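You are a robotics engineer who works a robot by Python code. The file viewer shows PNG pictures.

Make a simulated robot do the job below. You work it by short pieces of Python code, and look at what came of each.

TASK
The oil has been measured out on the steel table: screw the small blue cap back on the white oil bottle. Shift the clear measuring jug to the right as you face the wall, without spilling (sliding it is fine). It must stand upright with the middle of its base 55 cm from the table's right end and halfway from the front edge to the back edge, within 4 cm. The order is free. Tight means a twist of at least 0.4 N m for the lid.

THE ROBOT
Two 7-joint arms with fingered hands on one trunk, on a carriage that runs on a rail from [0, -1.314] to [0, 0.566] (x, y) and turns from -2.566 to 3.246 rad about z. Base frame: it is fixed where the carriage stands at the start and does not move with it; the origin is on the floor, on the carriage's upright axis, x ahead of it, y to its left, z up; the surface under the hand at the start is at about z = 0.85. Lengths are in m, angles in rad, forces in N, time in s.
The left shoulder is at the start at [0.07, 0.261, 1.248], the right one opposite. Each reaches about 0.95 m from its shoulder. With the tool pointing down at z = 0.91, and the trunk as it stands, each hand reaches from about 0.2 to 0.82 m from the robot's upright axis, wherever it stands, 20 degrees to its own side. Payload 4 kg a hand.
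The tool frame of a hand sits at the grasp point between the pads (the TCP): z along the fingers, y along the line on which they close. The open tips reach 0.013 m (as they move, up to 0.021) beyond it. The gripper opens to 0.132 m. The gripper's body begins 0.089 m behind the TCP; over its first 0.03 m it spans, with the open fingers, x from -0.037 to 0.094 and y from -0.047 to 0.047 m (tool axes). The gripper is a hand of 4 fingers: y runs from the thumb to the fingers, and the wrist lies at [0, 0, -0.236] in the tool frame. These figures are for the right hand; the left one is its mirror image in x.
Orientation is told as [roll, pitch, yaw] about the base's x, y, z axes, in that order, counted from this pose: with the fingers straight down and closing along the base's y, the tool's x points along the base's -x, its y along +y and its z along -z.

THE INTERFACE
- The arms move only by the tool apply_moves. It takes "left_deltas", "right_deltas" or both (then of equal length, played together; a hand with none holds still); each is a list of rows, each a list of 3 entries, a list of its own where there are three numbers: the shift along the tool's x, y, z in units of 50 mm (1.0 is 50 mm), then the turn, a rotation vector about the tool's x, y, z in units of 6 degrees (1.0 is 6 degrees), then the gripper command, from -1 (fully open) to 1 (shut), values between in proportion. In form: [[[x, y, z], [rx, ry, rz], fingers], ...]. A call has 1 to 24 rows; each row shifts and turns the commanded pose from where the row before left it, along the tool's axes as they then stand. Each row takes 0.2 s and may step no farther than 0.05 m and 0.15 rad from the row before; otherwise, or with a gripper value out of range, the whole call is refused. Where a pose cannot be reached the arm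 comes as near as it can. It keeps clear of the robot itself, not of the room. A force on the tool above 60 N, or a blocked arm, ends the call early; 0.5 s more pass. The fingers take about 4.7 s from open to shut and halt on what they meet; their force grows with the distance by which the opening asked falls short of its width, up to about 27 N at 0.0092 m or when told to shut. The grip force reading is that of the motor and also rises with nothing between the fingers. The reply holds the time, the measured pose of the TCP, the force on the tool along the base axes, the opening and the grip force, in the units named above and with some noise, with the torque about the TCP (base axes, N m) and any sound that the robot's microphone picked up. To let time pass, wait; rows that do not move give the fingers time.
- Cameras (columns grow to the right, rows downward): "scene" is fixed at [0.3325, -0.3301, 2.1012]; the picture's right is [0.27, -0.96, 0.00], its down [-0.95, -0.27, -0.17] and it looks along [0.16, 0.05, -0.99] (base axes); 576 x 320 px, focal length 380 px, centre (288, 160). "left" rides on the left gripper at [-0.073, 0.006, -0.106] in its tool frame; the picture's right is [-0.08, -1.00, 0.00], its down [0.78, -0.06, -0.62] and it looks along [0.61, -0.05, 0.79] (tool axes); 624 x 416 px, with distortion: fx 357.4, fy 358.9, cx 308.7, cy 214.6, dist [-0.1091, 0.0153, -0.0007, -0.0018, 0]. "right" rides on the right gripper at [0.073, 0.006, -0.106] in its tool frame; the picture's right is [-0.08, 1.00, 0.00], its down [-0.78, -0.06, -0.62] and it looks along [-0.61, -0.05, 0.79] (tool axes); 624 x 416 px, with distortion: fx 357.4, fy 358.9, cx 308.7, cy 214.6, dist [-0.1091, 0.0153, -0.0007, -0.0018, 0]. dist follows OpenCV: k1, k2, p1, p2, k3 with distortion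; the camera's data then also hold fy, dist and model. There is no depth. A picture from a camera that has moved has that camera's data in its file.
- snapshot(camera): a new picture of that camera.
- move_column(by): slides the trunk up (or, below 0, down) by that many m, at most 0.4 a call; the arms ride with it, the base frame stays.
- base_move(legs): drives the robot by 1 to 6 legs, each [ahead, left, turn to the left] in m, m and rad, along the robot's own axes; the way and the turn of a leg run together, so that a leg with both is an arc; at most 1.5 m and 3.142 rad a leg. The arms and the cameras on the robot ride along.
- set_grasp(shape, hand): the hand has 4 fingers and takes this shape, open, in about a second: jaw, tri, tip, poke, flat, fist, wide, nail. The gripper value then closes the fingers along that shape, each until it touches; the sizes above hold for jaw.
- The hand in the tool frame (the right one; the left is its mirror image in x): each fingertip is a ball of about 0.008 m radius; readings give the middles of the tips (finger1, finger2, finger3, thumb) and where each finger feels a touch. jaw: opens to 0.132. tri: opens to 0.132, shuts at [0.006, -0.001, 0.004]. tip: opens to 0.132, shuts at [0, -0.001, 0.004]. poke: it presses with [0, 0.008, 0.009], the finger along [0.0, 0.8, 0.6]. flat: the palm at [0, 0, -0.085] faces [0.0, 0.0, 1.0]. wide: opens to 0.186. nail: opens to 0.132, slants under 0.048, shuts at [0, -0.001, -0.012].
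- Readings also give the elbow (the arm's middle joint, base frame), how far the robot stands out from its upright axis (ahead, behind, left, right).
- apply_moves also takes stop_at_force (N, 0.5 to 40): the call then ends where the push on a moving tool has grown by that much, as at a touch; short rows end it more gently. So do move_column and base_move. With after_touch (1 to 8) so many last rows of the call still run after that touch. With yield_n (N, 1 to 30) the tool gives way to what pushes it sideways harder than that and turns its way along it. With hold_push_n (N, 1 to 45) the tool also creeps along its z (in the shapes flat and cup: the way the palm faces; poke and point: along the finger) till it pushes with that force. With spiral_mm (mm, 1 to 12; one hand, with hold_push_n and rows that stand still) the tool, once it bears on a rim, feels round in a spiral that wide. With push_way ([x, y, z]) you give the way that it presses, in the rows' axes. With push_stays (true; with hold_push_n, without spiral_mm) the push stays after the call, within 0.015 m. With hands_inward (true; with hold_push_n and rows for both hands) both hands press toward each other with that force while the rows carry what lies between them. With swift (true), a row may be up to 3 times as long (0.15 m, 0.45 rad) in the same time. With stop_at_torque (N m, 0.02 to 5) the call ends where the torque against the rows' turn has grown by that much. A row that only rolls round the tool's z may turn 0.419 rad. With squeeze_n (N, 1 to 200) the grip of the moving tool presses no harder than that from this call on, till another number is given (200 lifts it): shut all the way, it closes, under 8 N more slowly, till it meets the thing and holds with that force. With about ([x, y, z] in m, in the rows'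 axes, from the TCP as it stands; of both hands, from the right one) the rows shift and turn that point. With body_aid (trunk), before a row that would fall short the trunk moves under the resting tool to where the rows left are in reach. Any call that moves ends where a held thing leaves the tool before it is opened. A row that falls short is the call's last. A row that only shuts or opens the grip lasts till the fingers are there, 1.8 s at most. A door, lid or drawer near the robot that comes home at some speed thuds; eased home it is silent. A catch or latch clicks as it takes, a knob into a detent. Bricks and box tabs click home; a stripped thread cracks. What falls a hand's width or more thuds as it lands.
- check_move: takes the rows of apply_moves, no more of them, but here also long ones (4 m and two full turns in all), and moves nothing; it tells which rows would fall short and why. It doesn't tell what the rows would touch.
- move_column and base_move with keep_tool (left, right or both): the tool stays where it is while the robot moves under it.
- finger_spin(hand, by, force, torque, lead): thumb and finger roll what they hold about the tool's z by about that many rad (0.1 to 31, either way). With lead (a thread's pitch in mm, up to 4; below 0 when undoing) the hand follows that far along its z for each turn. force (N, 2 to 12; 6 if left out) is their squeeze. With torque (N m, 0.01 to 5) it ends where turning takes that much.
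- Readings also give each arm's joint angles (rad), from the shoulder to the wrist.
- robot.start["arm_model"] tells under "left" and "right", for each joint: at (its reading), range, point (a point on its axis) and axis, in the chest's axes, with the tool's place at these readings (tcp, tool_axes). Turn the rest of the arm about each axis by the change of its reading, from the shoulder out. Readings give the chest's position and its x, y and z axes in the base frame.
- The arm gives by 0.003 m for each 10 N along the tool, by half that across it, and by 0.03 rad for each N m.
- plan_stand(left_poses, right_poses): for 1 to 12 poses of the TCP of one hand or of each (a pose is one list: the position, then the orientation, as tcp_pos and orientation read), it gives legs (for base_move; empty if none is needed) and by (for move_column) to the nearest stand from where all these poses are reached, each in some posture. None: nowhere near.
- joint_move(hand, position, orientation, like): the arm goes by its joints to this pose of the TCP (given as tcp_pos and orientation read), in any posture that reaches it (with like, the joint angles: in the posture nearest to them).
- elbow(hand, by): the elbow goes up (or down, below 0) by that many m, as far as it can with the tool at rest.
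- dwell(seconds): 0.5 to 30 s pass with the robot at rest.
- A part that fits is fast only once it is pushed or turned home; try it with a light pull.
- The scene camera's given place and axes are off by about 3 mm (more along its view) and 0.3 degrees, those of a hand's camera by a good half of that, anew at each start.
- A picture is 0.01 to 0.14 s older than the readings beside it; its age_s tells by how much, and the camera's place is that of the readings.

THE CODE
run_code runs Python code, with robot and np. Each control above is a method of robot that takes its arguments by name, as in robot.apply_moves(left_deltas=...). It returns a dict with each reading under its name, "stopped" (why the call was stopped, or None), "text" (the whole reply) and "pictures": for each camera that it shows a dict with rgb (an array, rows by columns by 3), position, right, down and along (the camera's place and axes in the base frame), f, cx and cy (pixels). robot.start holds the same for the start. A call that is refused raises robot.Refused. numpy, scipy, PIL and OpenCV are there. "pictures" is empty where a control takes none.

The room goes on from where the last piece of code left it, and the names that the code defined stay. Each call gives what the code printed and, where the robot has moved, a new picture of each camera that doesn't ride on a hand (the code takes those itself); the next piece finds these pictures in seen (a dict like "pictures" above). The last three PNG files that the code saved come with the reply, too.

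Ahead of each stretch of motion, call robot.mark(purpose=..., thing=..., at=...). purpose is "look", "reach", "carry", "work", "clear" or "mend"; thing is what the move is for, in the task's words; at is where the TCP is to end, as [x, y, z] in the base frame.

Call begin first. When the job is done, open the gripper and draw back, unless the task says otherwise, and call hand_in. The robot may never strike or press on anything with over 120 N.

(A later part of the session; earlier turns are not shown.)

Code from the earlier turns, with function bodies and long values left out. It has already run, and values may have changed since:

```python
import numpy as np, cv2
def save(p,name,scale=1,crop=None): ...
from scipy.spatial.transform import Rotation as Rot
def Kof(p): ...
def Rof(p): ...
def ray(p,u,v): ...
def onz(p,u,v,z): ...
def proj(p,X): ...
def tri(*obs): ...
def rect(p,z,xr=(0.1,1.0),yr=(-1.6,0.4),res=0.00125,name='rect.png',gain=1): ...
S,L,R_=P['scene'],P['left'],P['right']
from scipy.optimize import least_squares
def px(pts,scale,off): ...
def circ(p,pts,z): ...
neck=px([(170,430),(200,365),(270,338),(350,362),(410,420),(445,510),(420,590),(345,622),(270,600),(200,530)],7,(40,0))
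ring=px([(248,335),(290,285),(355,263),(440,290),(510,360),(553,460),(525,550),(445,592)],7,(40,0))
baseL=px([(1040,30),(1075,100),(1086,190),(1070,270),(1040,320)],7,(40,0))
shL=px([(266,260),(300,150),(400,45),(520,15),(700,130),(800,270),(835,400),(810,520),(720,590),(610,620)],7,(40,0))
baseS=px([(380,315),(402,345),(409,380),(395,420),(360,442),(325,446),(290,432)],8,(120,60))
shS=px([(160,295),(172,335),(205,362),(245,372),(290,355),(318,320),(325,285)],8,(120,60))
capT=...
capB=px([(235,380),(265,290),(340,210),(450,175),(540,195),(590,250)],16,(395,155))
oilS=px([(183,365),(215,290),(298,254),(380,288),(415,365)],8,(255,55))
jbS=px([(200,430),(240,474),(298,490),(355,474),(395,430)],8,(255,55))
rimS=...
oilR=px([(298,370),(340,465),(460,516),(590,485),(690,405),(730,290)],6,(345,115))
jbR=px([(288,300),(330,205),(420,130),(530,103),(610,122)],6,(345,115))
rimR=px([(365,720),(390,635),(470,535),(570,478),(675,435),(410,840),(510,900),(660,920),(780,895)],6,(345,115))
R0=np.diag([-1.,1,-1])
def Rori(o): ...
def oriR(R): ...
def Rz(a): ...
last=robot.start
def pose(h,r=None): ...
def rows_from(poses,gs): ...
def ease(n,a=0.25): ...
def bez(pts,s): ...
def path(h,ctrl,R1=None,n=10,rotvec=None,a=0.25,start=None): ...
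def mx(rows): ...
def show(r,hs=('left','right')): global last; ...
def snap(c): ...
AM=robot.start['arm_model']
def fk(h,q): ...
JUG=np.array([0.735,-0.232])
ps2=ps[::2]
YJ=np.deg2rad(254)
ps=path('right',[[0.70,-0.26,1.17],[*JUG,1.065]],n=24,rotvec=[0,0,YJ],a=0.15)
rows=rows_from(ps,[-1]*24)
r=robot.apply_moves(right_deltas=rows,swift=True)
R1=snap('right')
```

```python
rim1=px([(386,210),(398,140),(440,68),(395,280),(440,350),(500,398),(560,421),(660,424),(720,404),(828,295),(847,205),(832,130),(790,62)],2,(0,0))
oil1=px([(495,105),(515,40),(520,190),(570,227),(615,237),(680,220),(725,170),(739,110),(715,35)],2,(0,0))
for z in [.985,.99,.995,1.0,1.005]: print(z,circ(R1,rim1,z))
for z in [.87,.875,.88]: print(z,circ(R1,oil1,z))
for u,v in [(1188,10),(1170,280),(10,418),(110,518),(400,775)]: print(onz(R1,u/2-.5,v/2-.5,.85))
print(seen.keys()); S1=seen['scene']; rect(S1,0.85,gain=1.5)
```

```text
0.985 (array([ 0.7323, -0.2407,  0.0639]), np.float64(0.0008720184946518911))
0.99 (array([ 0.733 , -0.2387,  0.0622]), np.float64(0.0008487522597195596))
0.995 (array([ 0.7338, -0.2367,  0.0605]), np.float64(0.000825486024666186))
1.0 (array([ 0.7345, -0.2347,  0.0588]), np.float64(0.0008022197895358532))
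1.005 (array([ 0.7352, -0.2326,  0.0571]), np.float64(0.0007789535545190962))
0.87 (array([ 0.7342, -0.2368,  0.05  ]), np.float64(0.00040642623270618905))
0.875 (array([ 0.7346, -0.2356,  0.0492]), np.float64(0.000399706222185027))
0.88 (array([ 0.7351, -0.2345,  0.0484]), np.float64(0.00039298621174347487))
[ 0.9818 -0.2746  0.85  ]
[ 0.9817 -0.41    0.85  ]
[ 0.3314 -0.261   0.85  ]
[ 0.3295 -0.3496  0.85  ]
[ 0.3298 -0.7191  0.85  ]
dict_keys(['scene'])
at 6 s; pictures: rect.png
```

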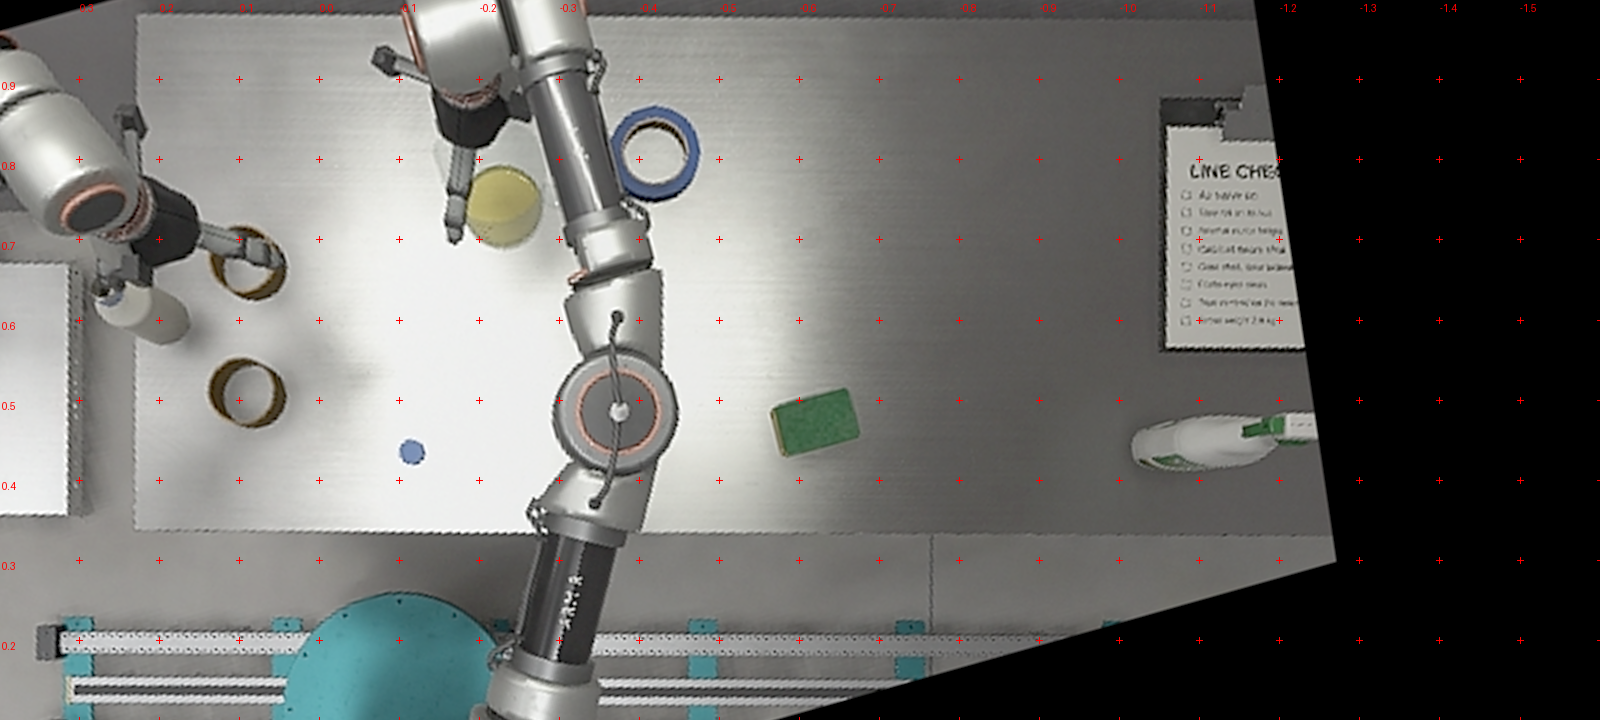

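```python
JUG=np.array([0.7345,-0.2345]); RJ=Rori([0,0,YJ])
ps=path('right',[[*JUG,1.02],[*JUG,0.968]],RJ,n=8)
r=robot.apply_moves(right_deltas=rows_from(ps,np.linspace(-1,-0.55,8))); show(r,('right',))
Z=lambda g:[[0,0,0],[0,0,0],g]
r=robot.apply_moves(right_deltas=[Z(0.1),Z(0.1),Z(0.1)],squeeze_n=15); show(r,('right',))
R2=snap('right'); save(R2,'r1.png',2)
```

```text
t 8.3 stopped None base [0.0022, 0.0014, 0.002] chest [-0.0003, 0.0003, 1.2483]
  right_tcp_pos [0.7326, -0.2348, 0.9689]
  right_orientation [-0.004, -0.004, -1.852]
  right_contact_force [0.2, 0.0, 0.1]
  right_wrist_torque [0.03, 0.02, -0.03]
  right_opening 0.1476
  right_grip_force 0.1
  right_shape wide
  right_fingertips [[0.0228, 0.08, 0.0008], [-0.0004, 0.0804, 0.0012], [-0.023, 0.0796, 0.0011], [-0.0002, -0.0809, -0.0007]]
  right_joint angles [1.492, 0.358, -1.524, 0.654, -1.632, 1.531, -2.564]
  right_elbow [0.4302, -0.3634, 1.221]
  right joints allow a turn about the tool's z of [5.585, -0.349]
t 10.0 stopped None base [0.0022, 0.0014, 0.002] chest [-0.0006, 0.0002, 1.2483]
  left_mean force [-0.18, -0.02, 0.11]
  right_tcp_pos [0.7342, -0.2349, 0.9685]
  right_orientation [-0.004, -0.002, -1.852]
  right_contact_force [0.0, 0.1, 0.9]
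  right_mean force [-0.21, 0.03, 0.39]
  right_wrist_torque [0.0, -0.06, 0.0]
  right_opening 0.1179
  right_grip_force 15.0
  right_shape wide
  right_fingertips [[0.0227, 0.0584, 0.0062], [0.0007, 0.0718, 0.0055], [-0.023, 0.0597, 0.0054], [0.0004, -0.072, 0.0041]]
  right_touch [[0.0202, 0.0542, 0.0053], [-0.0015, 0.0602, -0.0258], [-0.0211, 0.054, 0.0045], [0.001, -0.0579, -0.0262]]
  right_joint angles [1.494, 0.36, -1.524, 0.656, -1.63, 1.531, -2.562]
  right_elbow [0.4275, -0.362, 1.2223]
  right joints allow a turn about the tool's z of [5.585, -0.349]
at 10 s; pictures: scene, r1.png
```

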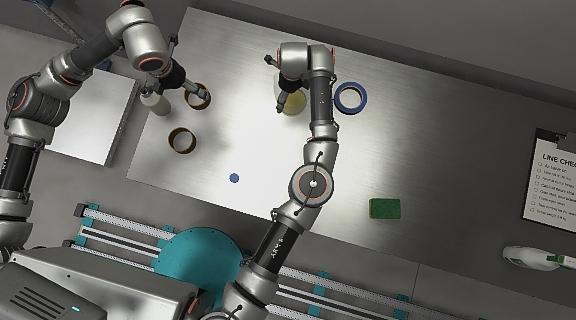

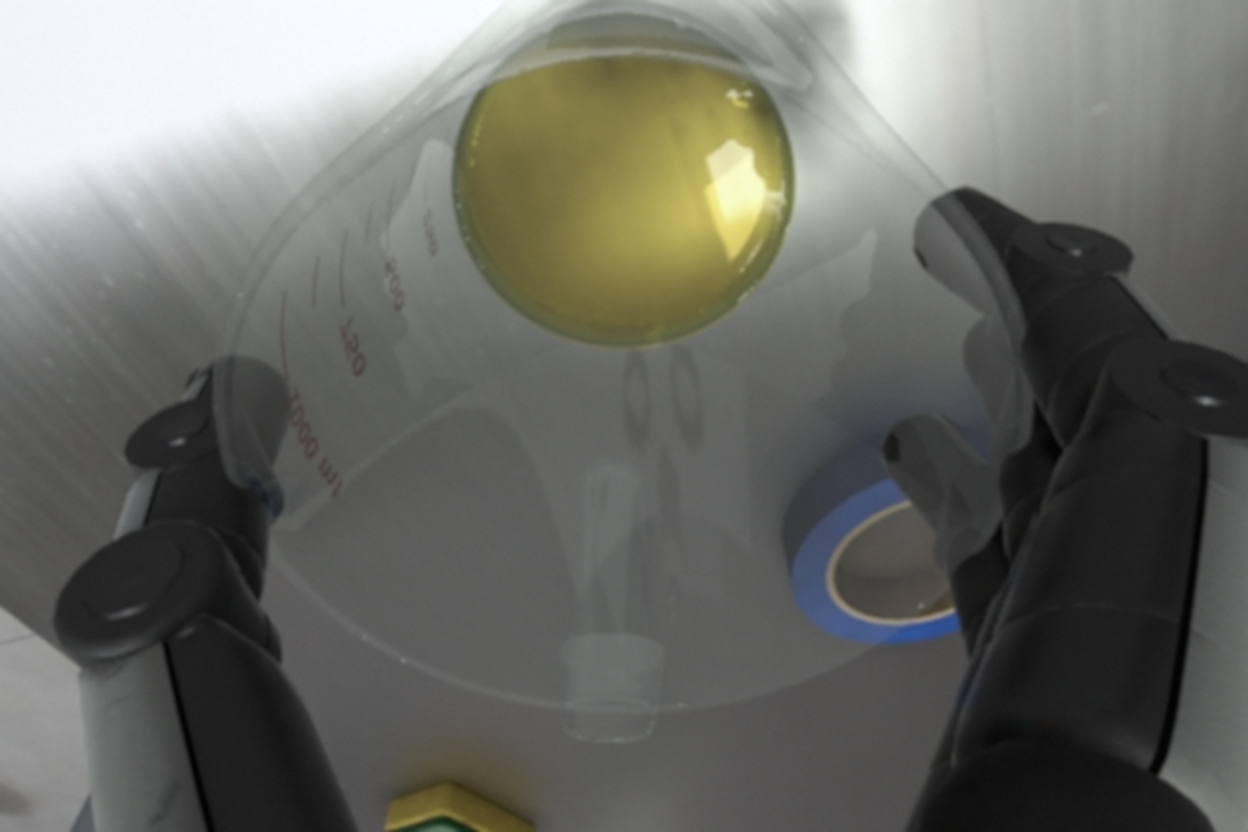

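```python
robot.mark(purpose='carry',thing='clear measuring jug',at=[0.656,-0.82,0.969])
ps=path('right',[[*JUG,1.02],[*JUG,1.05],[0.656,-0.27,1.05]],RJ,n=14,a=0.4)
r=robot.apply_moves(right_deltas=rows_from(ps,[0.1]*14)); show(r,('right',))
R3=snap('right'); save(R3,'r1.png',2)
```

```text
t 13.1 stopped None base [0.0022, 0.0014, 0.002] chest [-0.0001, 0.0, 1.2483]
  right_tcp_pos [0.6555, -0.2701, 1.0479]
  right_orientation [-0.002, -0.002, -1.844]
  right_contact_force [0.1, 0.5, -3.1]
  right_wrist_torque [-0.01, 0.03, -0.02]
  right_opening 0.1167
  right_grip_force 14.8
  right_shape wide
  right_fingertips [[0.0223, 0.0582, 0.0065], [-0.0003, 0.0699, 0.0064], [-0.023, 0.0591, 0.0063], [0.0007, -0.0725, 0.0032]]
  right_touch [[0.0202, 0.0526, 0.0044], [-0.0013, 0.0591, -0.026], [-0.0212, 0.0543, 0.005], [0.0006, -0.0596, -0.0257]]
  right_joint angles [1.59, 0.648, -1.496, 1.166, -1.592, 1.658, -2.351]
  right_elbow [0.3856, -0.4576, 1.2577]
  right joints allow a turn about the tool's z of [5.236, -0.524]
at 13 s; pictures: scene, r1.png
```

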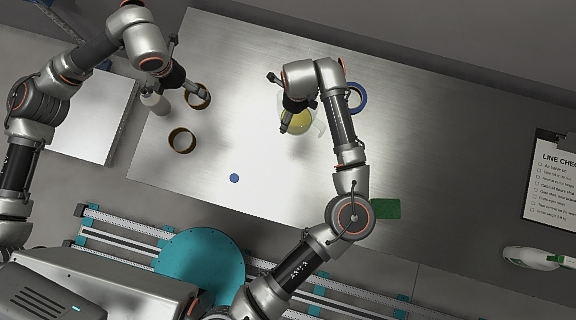

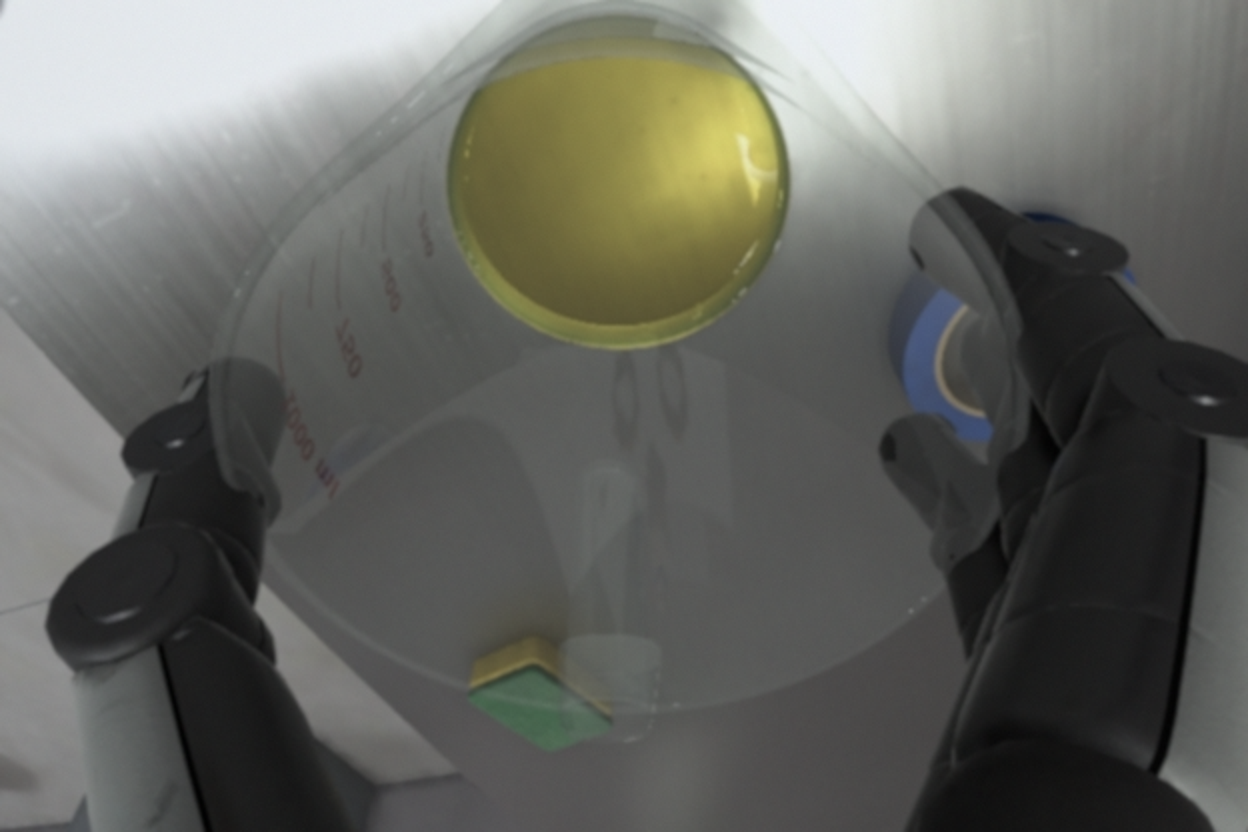

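```python
r=robot.base_move(legs=[[0,-0.5,0]]); show(r,('right',))
R4=snap('right'); save(R4,'r1.png',2)
im=(255*(R4['rgb']/255.)**(1/1.5)).astype(np.uint8); save(im,'r2.png',4,(140,280,520,416))
```

```text
t 16.6 stopped None base [-0.0004, -0.5028, -0.006] chest [0.0001, -0.4991, 1.2468]
  right_tcp_pos [0.6557, -0.7714, 1.0469]
  right_orientation [-0.001, -0.003, -1.848]
  right_contact_force [-0.6, -0.6, -2.9]
  right_wrist_torque [-0.01, -0.01, -0.02]
  right_opening 0.1178
  right_grip_force 15.3
  right_shape wide
  right_fingertips [[0.0223, 0.0582, 0.0065], [-0.0003, 0.0699, 0.0064], [-0.023, 0.0591, 0.0063], [0.0007, -0.0725, 0.0032]]
  right_touch [[0.0199, 0.0516, 0.006], [-0.0008, 0.0588, -0.0248], [-0.0196, 0.0533, 0.0063], [0.0009, -0.0591, -0.0275]]
  right_joint angles [1.59, 0.649, -1.496, 1.164, -1.592, 1.658, -2.351]
  right_elbow [0.3843, -0.9631, 1.2568]
at 17 s; pictures: scene, r1.png, r2.png
```

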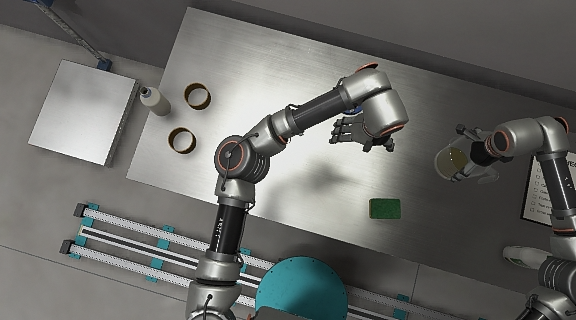

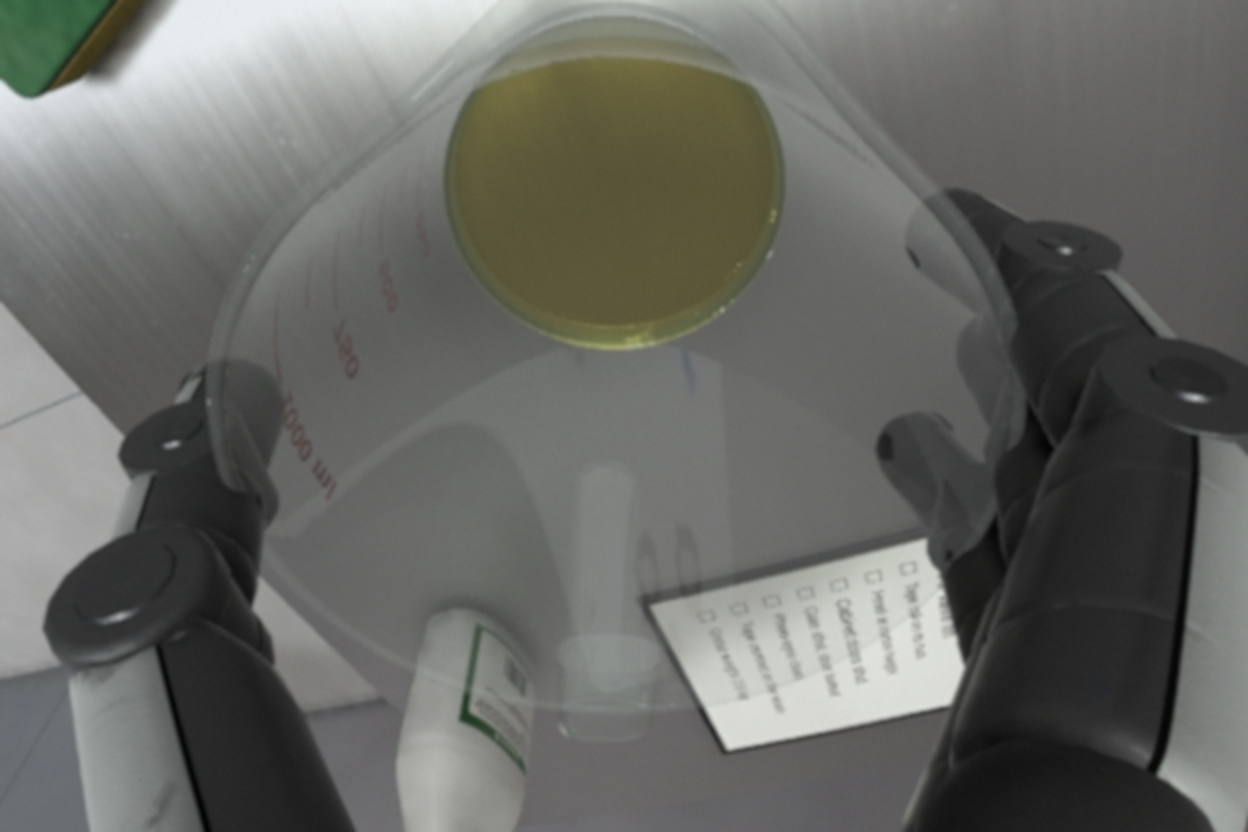

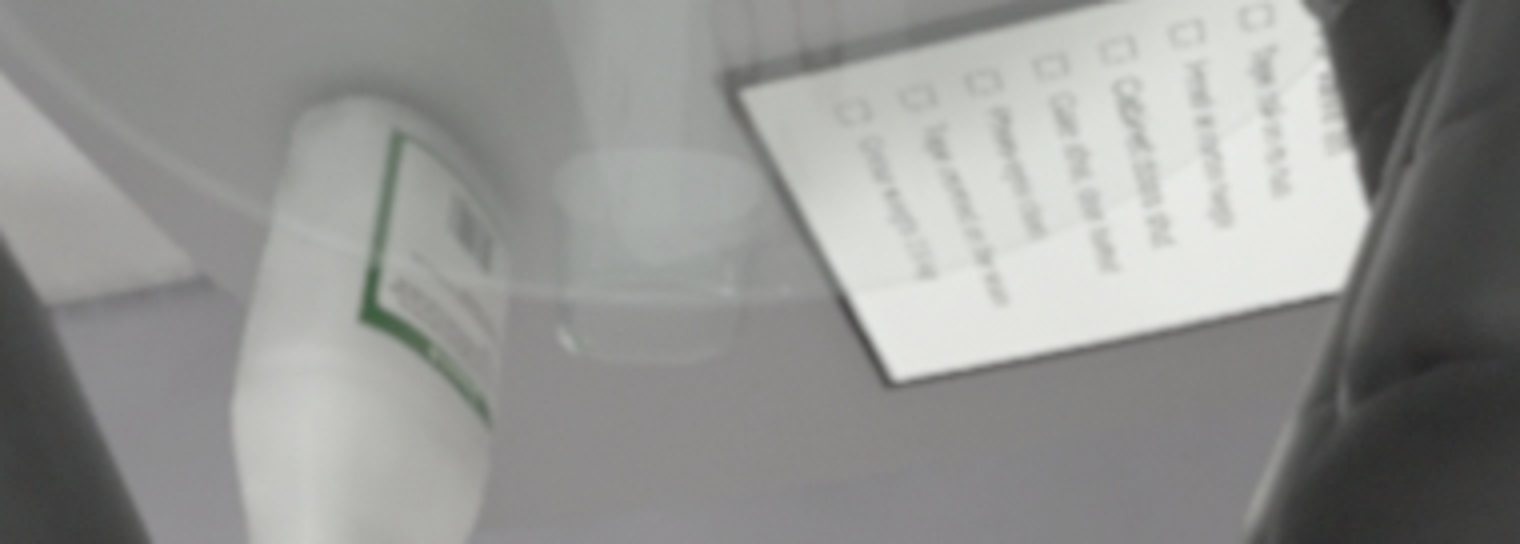

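```python
def avg(c,n=10):
    ps=[snap(c) for _ in range(n)]
    p=dict(ps[0]); p['f32']=np.mean([q['rgb'].astype(np.float32) for q in ps],0); p['rgb']=np.clip(p['f32']+.5,0,255).astype(np.uint8)
    for k in ['position','right','down','along']: p[k]=np.mean([q[k] for q in ps],0)
    return p
R4=avg('right',16)
f=R4['f32']; ref=f[385:410,280:440].mean((0,1)); print(ref)
e=np.clip((cv2.GaussianBlur(f,(0,0),0.8)-ref)*10+128,0,255).astype(np.uint8)
save(e,'r2.png',4,(140,280,520,416))
E=dict(R4);E['rgb']=e
rect(E,0.85,xr=(0.2,1.05),yr=(-1.65,-0.9),res=0.001,name='rect.png')
rect(R4,0.85,xr=(0.2,1.05),yr=(-1.65,-0.9),res=0.001,name='rect2.png')
```

```text
[104.6947 102.922  103.6523]
at 17 s; pictures: r2.png, rect.png, rect2.png
```

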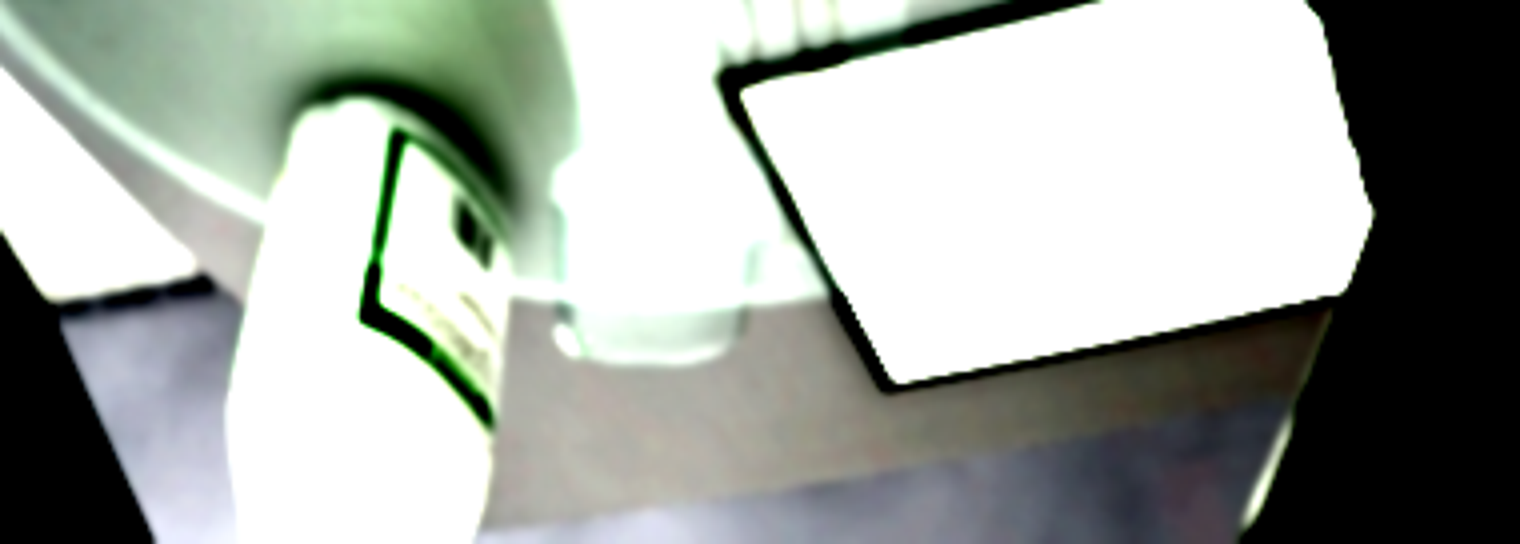

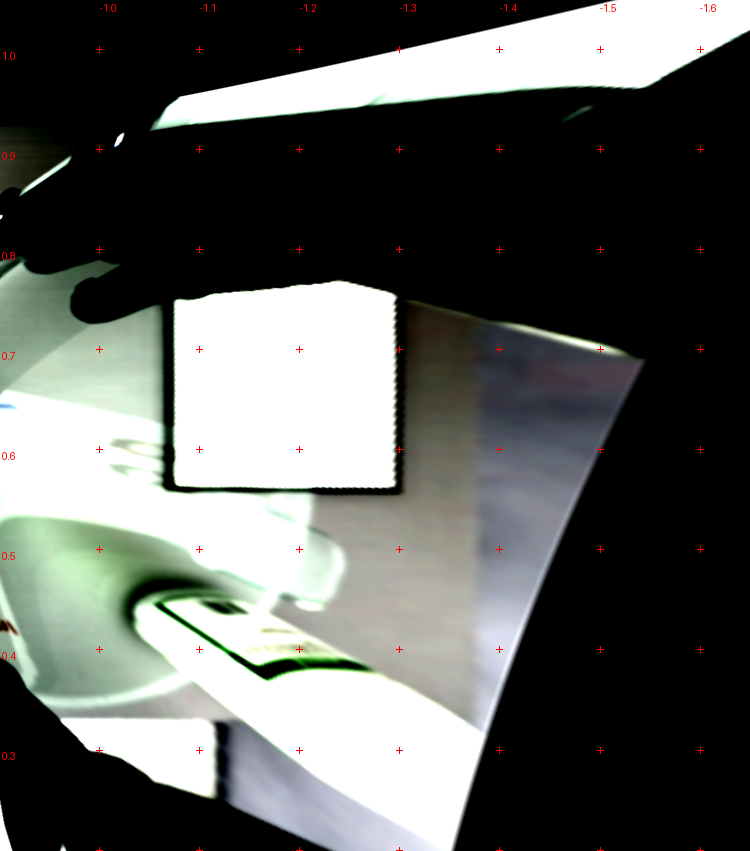

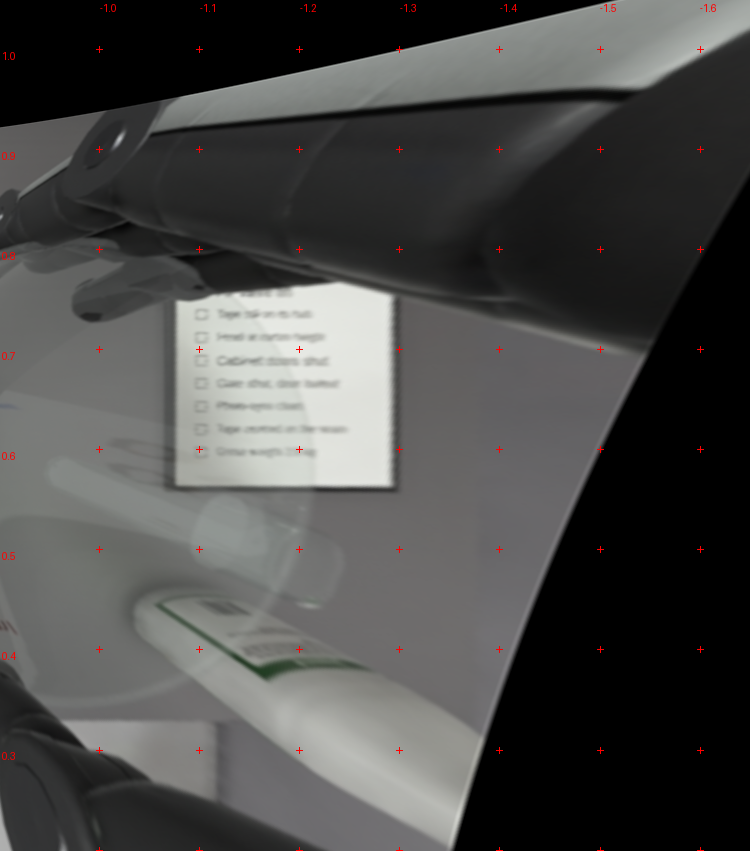

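```python
TG=np.array([0.658,-0.824])
robot.mark(purpose='carry',thing='clear measuring jug',at=[*TG,0.968])
ps=path('right',[[*TG,1.04],[*TG,1.01],[*TG,0.976]],RJ,n=11,a=0.4)
r=robot.apply_moves(right_deltas=rows_from(ps,[0.1]*11)); show(r,('right',))
r=robot.apply_moves(right_deltas=[[[0,0,0.04],[0,0,0],0.1]]*6,stop_at_force=2.5); show(r,('right',))
```

```text
t 19.1 stopped None base [-0.0004, -0.5029, -0.006] chest [0.0005, -0.5004, 1.2474]
  right_tcp_pos [0.6592, -0.8247, 0.9764]
  right_orientation [-0.001, -0.003, -1.848]
  right_contact_force [-0.1, -0.3, -3.5]
  right_wrist_torque [0.01, -0.04, -0.03]
  right_opening 0.1178
  right_grip_force 14.5
  right_shape wide
  right_fingertips [[0.0223, 0.0582, 0.0065], [-0.0003, 0.0699, 0.0064], [-0.023, 0.0591, 0.0063], [0.0007, -0.0725, 0.0032]]
  right_touch [[0.0202, 0.0517, 0.0057], [-0.0008, 0.0587, -0.0246], [-0.0213, 0.0533, 0.0069], [0.001, -0.0594, -0.0272]]
  right_joint angles [1.484, 0.724, -1.511, 1.134, -1.632, 1.546, -2.459]
  right_elbow [0.3694, -0.9842, 1.2262]
  right joints allow a turn about the tool's z of [5.411, -0.524]
t 20.8 stopped stopped in row 6 (right hand): the force on the tool changed by as much as was asked; the commanded pose now lies on the row's line, as far along as the tool got base [-0.0003, -0.5029, -0.006] chest [0.0005, -0.5003, 1.2474]
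  right_tcp_pos [0.6561, -0.8239, 0.971]
  right_orientation [0.001, -0.003, -1.848]
  right_contact_force [0.3, 0.3, -2.4]
  right_wrist_torque [0.03, -0.01, 0.03]
  right_opening 0.1178
  right_grip_force 15.7
  right_shape wide
  right_fingertips [[0.0223, 0.0582, 0.0065], [-0.0003, 0.0699, 0.0064], [-0.023, 0.0591, 0.0063], [0.0003, -0.0742, 0.0023]]
  right_touch [[0.02, 0.0521, 0.0062], [-0.0012, 0.0596, -0.0254], [-0.0208, 0.053, 0.0061], [0.0013, -0.0591, -0.0266]]
  right_joint angles [1.473, 0.726, -1.513, 1.14, -1.635, 1.534, -2.456]
  right_elbow [0.3667, -0.987, 1.2225]
  right joints allow a turn about the tool's z of [5.411, -0.524]
  stopped in row 6 (right hand) the force on the tool changed by as much as was asked; the commanded pose now lies on the row's line, as far along as the tool got
at 21 s; pictures: scene
```

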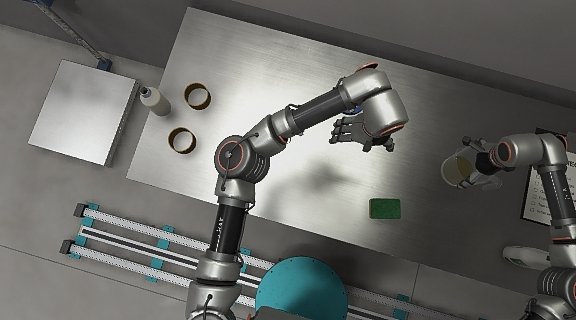

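```python
robot.mark(purpose='clear',thing='clear measuring jug',at=[0.58,-0.72,1.09])
r=robot.apply_moves(right_deltas=[[[0,0,0.025],[0,0,0],0.1],Z(-0.8)]); show(r,('right',))
R5=snap('right'); save(R5,'r1.png',2)
```

```text
t 22.7 stopped None base [-0.0003, -0.5029, -0.006] chest [0.0003, -0.5002, 1.2474]
  right_tcp_pos [0.6583, -0.8238, 0.9684]
  right_orientation [-0.001, -0.003, -1.848]
  right_contact_force [-0.5, 0.4, 0.3]
  right_wrist_torque [0.02, 0.0, -0.02]
  right_opening 0.1674
  right_grip_force 0.1
  right_shape wide
  right_fingertips [[0.0229, 0.0927, -0.0058], [-0.0001, 0.0921, -0.0064], [-0.0229, 0.0907, -0.0057], [0.0, -0.0936, -0.008]]
  right_joint angles [1.471, 0.724, -1.513, 1.136, -1.635, 1.532, -2.457]
  right_elbow [0.3668, -0.987, 1.219]
  right joints allow a turn about the tool's z of [5.411, -0.524]
at 23 s; pictures: scene, r1.png
```

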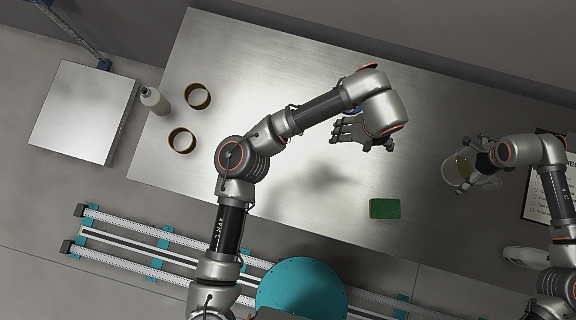

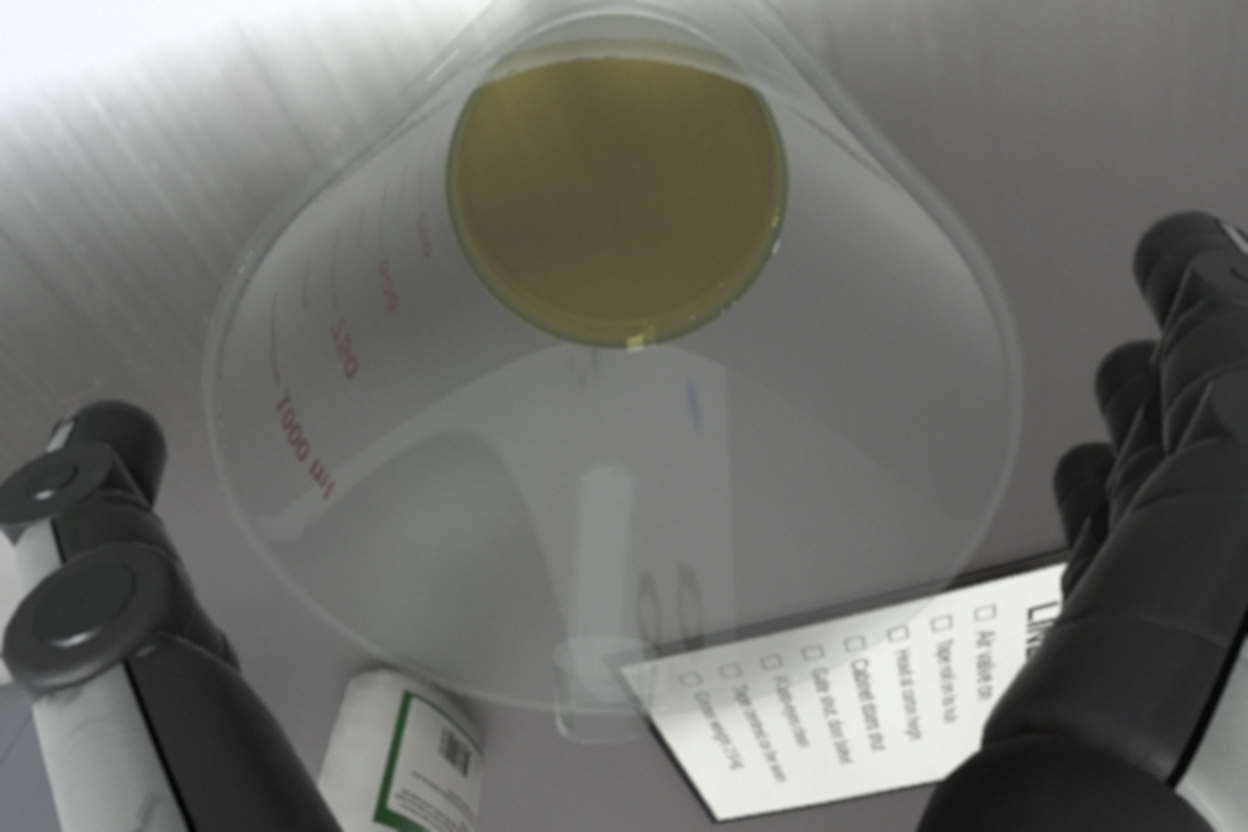

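```python
robot.mark(purpose='clear',thing='clear measuring jug',at=[*TG,1.08])
ps=path('right',[[*TG,1.08]],RJ,n=6,a=0.35)
r=robot.apply_moves(right_deltas=rows_from(ps,[-0.8]*6)); show(r,('right',))
R6=avg('right',16); save(R6,'r1.png',2)
f=R6['f32']; ref=f[370:400,280:440].mean((0,1))
E=dict(R6);E['rgb']=np.clip((cv2.GaussianBlur(f,(0,0),0.8)-ref)*5+128,0,255).astype(np.uint8)
rect(E,0.85,xr=(0.2,1.1),yr=(-1.7,-0.6),res=0.001,name='rect.png')
```

```text
t 24.3 stopped None base [-0.0004, -0.5029, -0.006] chest [0.0002, -0.5002, 1.2474]
  right_tcp_pos [0.6566, -0.8246, 1.0796]
  right_orientation [0.001, -0.003, -1.848]
  right_contact_force [0.4, -0.1, 0.7]
  right_wrist_torque [0.04, 0.0, 0.02]
  right_opening 0.1675
  right_grip_force 0.0
  right_shape wide
  right_fingertips [[0.0229, 0.0927, -0.0058], [-0.0001, 0.0921, -0.0064], [-0.0229, 0.0907, -0.0057], [0.0, -0.0936, -0.008]]
  right_joint angles [1.63, 0.719, -1.47, 1.124, -1.592, 1.717, -2.461]
  right_elbow [0.3671, -0.9813, 1.2695]
  right joints allow a turn about the tool's z of [5.411, -0.524]
at 24 s; pictures: scene, r1.png, rect.png
```

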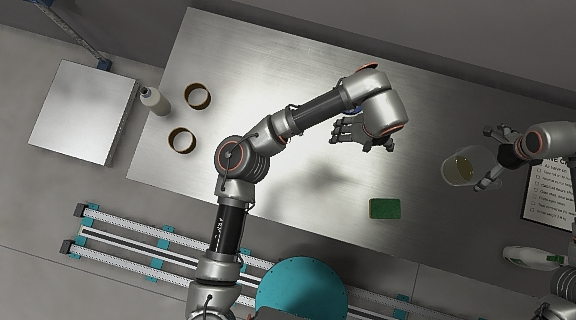

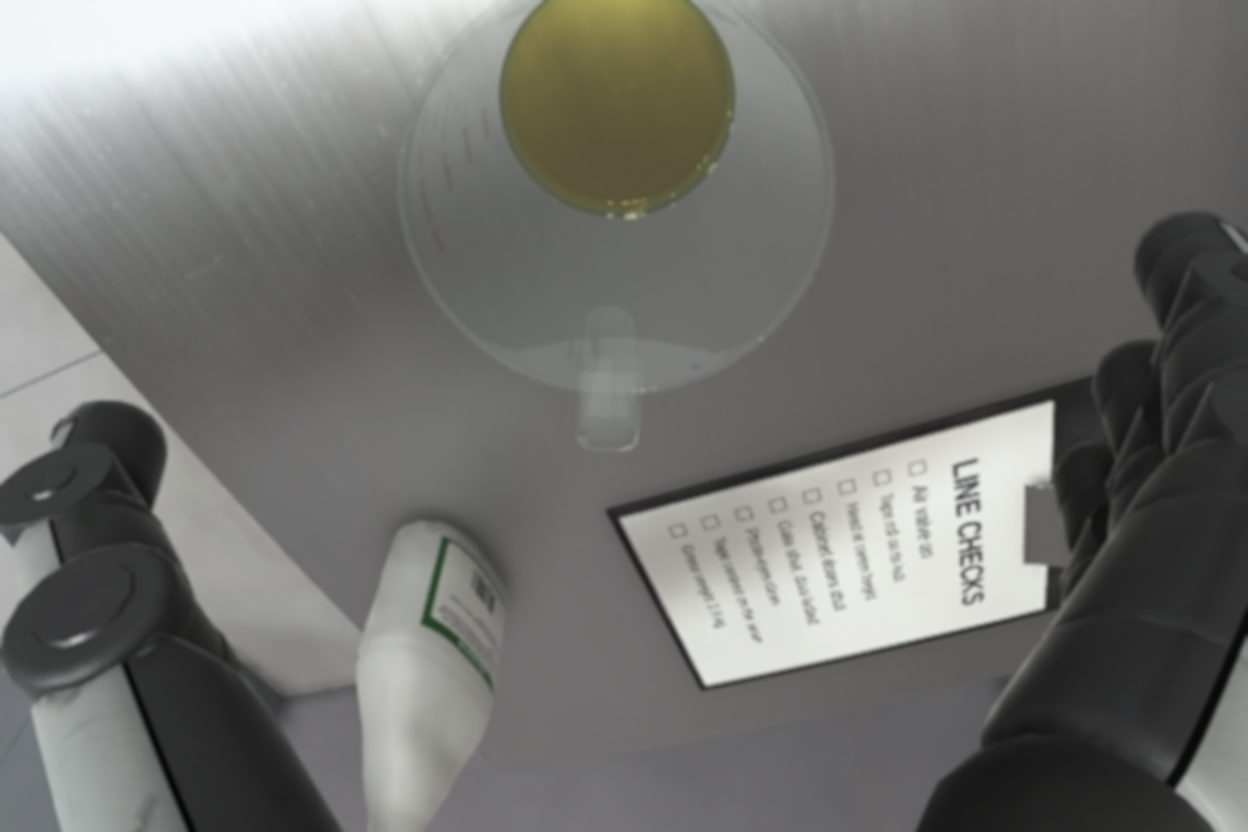

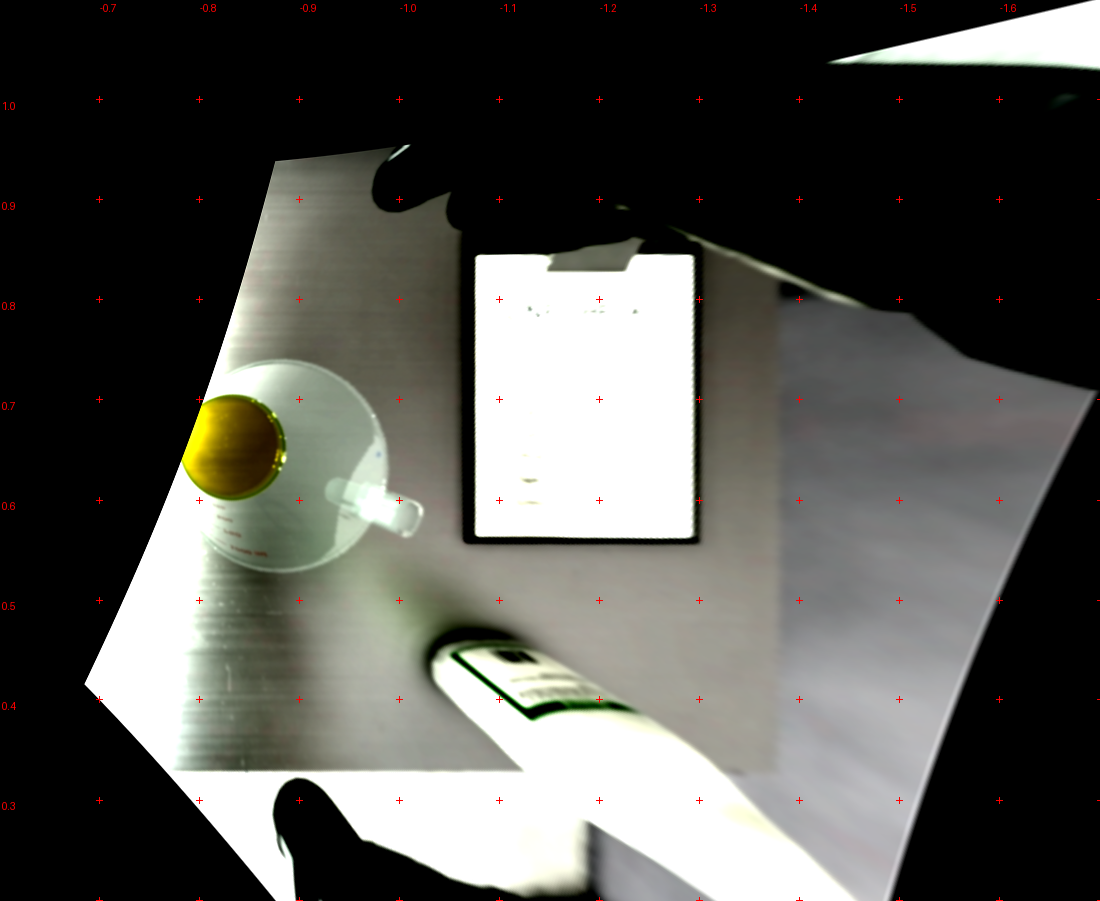

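```python
S2=avg('scene',12); save(S2,'s1.png',16,(130,75,185,125))
BOT=np.array([0.598,0.190])
def Rside(h,pitch=0):
    z=np.array([np.cos(h)*np.cos(pitch),np.sin(h)*np.cos(pitch),-np.sin(pitch)]); y=np.array([-np.sin(h),np.cos(h),0]); return np.stack([np.cross(y,z),y,z],1)
def ik(h,p,R,q0,chest):
    lo,hi=np.array(AM[h]['range']).T; q0=np.clip(q0,lo+1e-3,hi-1e-3)
    def f(q):
        pp,RR,_=fk(h,q); return np.r_[(pp+chest-p)*10,Rot.from_matrix(RR@R.T).as_rotvec()*3,(q-q0)*0.02]
    s=least_squares(f,q0,bounds=(lo,hi)); return s.x,np.linalg.norm(s.fun[:6])
for yb in [0.15,0.2]:
  off=np.array([0,-0.5-yb,0])
  for hd in [-45,-60,-75]:
    RL=Rside(np.deg2rad(hd)); g=np.r_[BOT,0.91]; pre=g-RL[:,2]*0.09
    ps=path('left',[np.array([0.56,0.36,1.14])+off,pre+off+[0,0.04,0.05],pre+off],RL,n=20)+[(g+off,RL)]
    print(yb,hd,robot.check_move(left_deltas=rows_from(ps,[-1]*21))['text'][:300])
    q=np.array(last['left_joint angles']); ch=np.array(last['chest position'])
    for p,R in ps: q,e=ik('left',p,R,q,ch)
    print(q,e,fk('left',q)[2][[3,5]]+ch-off)
  q=np.array(last['right_joint angles'])
  for p in [[0.55,-0.13,1.0],[0.431,-0.12,0.95],[0.431,-0.12,0.87],[0.5,0,1.05],[0.598,0.19,1.07],[0.598,0.19,1.03]]:
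    q,e=ik('right',np.array(p)+off,RJ,q,ch); print('R',p,q,round(e,4),fk('right',q)[2][3]+ch-off)
```

```text
0.15 -45 every row is in reach
left fingertips at the last pose, as now bent (base frame): [[0.653, -0.413, 0.933], [0.653, -0.413, 0.91], [0.653, -0.413, 0.887], [0.546, -0.518, 0.91]]
[ 0.4353  0.6363 -0.8698  1.7208 -2.8623 -0.0324 -1.1159] 8.249641469366816e-05 [[0.2209 0.613  0.9713]
 [0.4308 0.3571 0.91  ]]
0.15 -60 every row is in reach
left fingertips at the last pose, as now bent (base frame): [[0.663, -0.428, 0.933], [0.663, -0.428, 0.91], [0.663, -0.428, 0.887], [0.533, -0.503, 0.91]]
[ 0.134   0.0904 -0.1418  1.5018 -1.5714  0.9079 -3.002 ] 0.22110071124615902 [[0.1506 0.4401 0.8834]
 [0.4755 0.3923 0.9336]]
0.15 -75 left hand would fall short: row 18, 19, 20, 21 (row 18: joint 7 at its end (1 is at the shoulder); short by 0.008 m and 0.07 rad; another posture of the arm reaches the last pose; with body_aid the robot looks for a place from which the rows are in reach)
left fingertips at the last pose, as now ben
[ 0.2639  0.0741 -0.0724  1.3578 -1.5712  1.2368 -3.002 ] 0.35819209120566564 [[0.1974 0.4362 0.8967]
 [0.5253 0.4151 0.9451]]
R [0.55, -0.13, 1.0] [ 1.4992  0.8825 -1.498   1.6324 -1.615   1.5911 -2.1145] 0.0002 [ 0.3305 -0.3792  1.2311]
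R [0.431, -0.12, 0.95] [ 1.4023  1.0387 -1.5429  2.0424 -1.7002  1.5052 -1.8555] 0.0001 [ 0.2833 -0.4164  1.2121]
R [0.431, -0.12, 0.87] [ 1.2761  1.0071 -1.6122  1.9759 -1.8339  1.3687 -1.8635] 0.0 [ 0.2856 -0.4095  1.1807]
R [0.5, 0, 1.05] [ 1.5792  0.6452 -1.4743  1.763  -1.5446  1.6691 -1.743 ] 0.0001 [ 0.3866 -0.3104  1.2531]
R [0.598, 0.19, 1.07] [ 1.6308  0.0584 -1.4909  1.0373 -1.5614  1.6729 -1.8805] 0.0003 [ 0.4431 -0.1019  1.2724]
R [0.598, 0.19, 1.03] [ 1.5757  0.0639 -1.5177  1.0515 -1.5929  1.6196 -1.8751] 0.0 [ 0.4439 -0.1038  1.251 ]
0.2 -45 every row is in reach
left fingertips at the last pose, as now bent (base frame): [[0.653, -0.462, 0.933], [0.653, -0.462, 0.91], [0.653, -0.462, 0.887], [0.546, -0.568, 0.91]]
[ 0.4275  0.5128 -0.8605  1.689  -2.8623  0.0278 -1.1995] 7.634547011380723e-05 [[0.2282 0.6229 0.9499]
 [0.4308 0.3571 0.91  ]]
0.2 -60 every row is in reach
left fingertips at the last pose, as now bent (base frame): [[0.663, -0.478, 0.933], [0.663, -0.479, 0.91], [0.663, -0.479, 0.887], [0.533, -0.553, 0.91]]
[ 0.914   0.6263 -1.4802  1.4857 -2.4544 -0.3534 -1.2266] 4.374283764419852e-05 [[0.3255 0.654  1.0542]
 [0.4798 0.3947 0.91  ]]
0.2 -75 left hand would fall short: row 18, 19, 20, 21 (row 18: joint 7 at its end (1 is at the shoulder); short by 0.008 m and 0.07 rad; another posture of the arm reaches the last pose; with body_aid the robot looks for a place from which the rows are in reach)
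left fingertips at the last pose, as now ben
[ 0.278   0.052  -0.1859  1.3468 -1.5712  1.1233 -3.002 ] 0.3439215660049773 [[0.202  0.4745 0.8978]
 [0.5256 0.4157 0.9445]]
R [0.55, -0.13, 1.0] [ 1.5003  0.9782 -1.5005  1.6147 -1.6095  1.5843 -2.2275] 0.0002 [ 0.3038 -0.3528  1.2332]
R [0.431, -0.12, 0.95] [ 1.4048  1.1679 -1.5488  2.0268 -1.6869  1.4823 -1.9991] 0.0001 [ 0.2428 -0.3917  1.2192]
R [0.431, -0.12, 0.87] [ 1.2775  1.1293 -1.6182  1.9597 -1.8102  1.3318 -2.    ] 0.0 [ 0.2493 -0.3847  1.1918]
R [0.5, 0, 1.05] [ 1.5909  0.7728 -1.4897  1.7987 -1.5351  1.6601 -1.8342] 0.0001 [ 0.3586 -0.299   1.2558]
R [0.598, 0.19, 1.07] [ 1.6348  0.1898 -1.5035  1.1613 -1.5445  1.6684 -1.8874] 0.0002 [ 0.441  -0.1009  1.2733]
R [0.598, 0.19, 1.03] [ 1.5804  0.1949 -1.5295  1.1746 -1.5787  1.6142 -1.8826] 0.0 [ 0.4417 -0.1027  1.2523]
at 24 s; pictures: scene, s1.png
```

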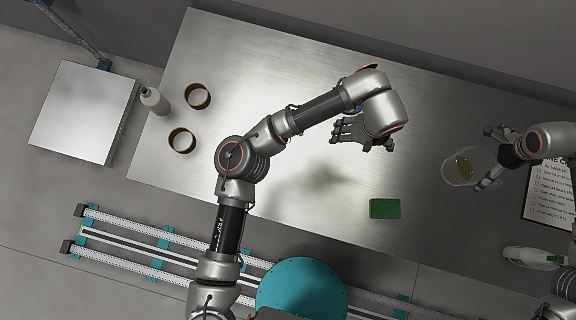

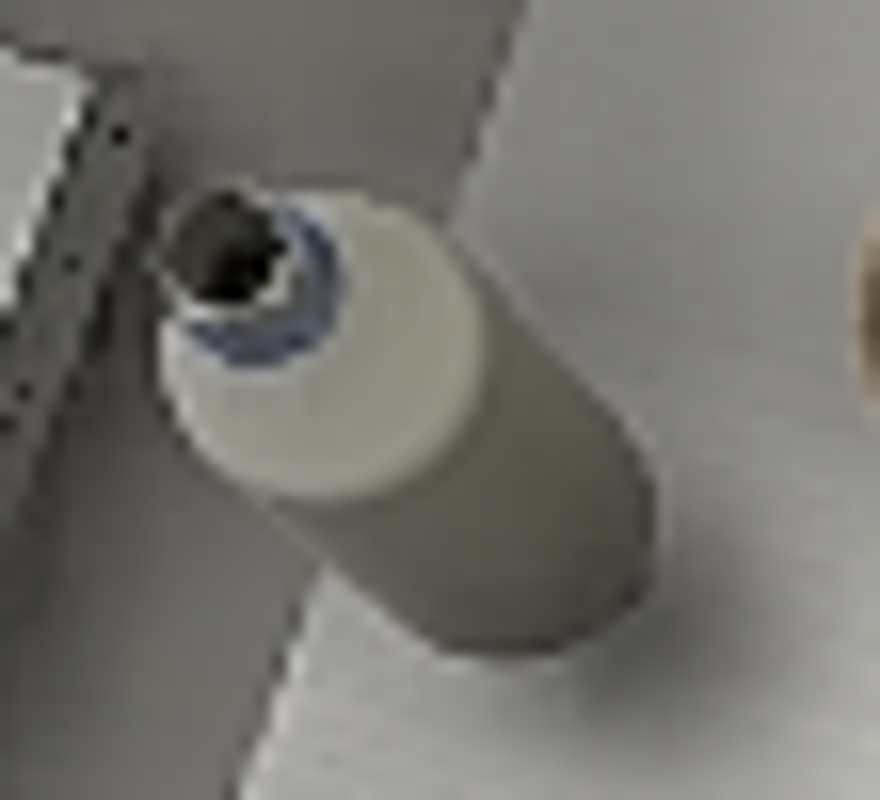

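```python
nc=proj(L,[0.5942,0.1872,1.02])[0]
print('neck',tri((S2,*px([(222,248)],16,(130,75))[0]),(L,*nc)))
robot.mark(purpose='reach',thing='small blue cap',at=[0.431,-0.12,0.872])
r=robot.base_move(legs=[[0,0.67,0]]); show(r,())
r=robot.set_grasp(shape='tri',hand='right'); show(r)
L2=avg('left',4); save(L2,'l1.png',2)
R7=avg('right',4); save(R7,'r1.png',2)
```

```text
neck (array([0.5967, 0.1861, 1.0274]), [0.003, 0.003])
t 28.6 stopped None base [0.0017, 0.1659, -0.006] chest [-0.0002, 0.1675, 1.2486]
t 29.4 stopped None base [0.0017, 0.1659, -0.006] chest [-0.0002, 0.168, 1.2486]
  left_tcp_pos [0.5928, 0.2069, 1.1436]
  left_orientation [0.001, 0.0, -0.002]
  left_contact_force [-0.1, -0.1, -0.4]
  left_wrist_torque [0.0, -0.01, -0.01]
  left_opening 0.1317
  left_grip_force 0.0
  left_shape jaw
  left_fingertips [[-0.0227, 0.0744, 0.0056], [0.0005, 0.0746, 0.0055], [0.0238, 0.0742, 0.0049], [-0.0001, -0.0759, 0.0038]]
  left_joint angles [1.529, 0.192, -1.075, 1.194, -1.805, 2.004, -0.63]
  left_elbow [0.4404, 0.4736, 1.2482]
  right_tcp_pos [0.6563, -0.156, 1.0798]
  right_orientation [-0.002, 0.001, -1.847]
  right_contact_force [0.8, -0.3, -0.3]
  right_wrist_torque [0.01, -0.03, 0.01]
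  right_opening 0.1318
  right_grip_force 0.0
  right_shape tri
  right_fingertips [[0.0225, 0.0754, 0.0043], [0.0004, 0.0752, 0.0047], [-0.0231, 0.1005, -0.0099], [0.0001, -0.0772, 0.0034]]
  right_joint angles [1.628, 0.719, -1.468, 1.122, -1.59, 1.717, -2.463]
  right_elbow [0.3694, -0.3144, 1.2678]
at 29 s; pictures: scene, l1.png, r1.png
```

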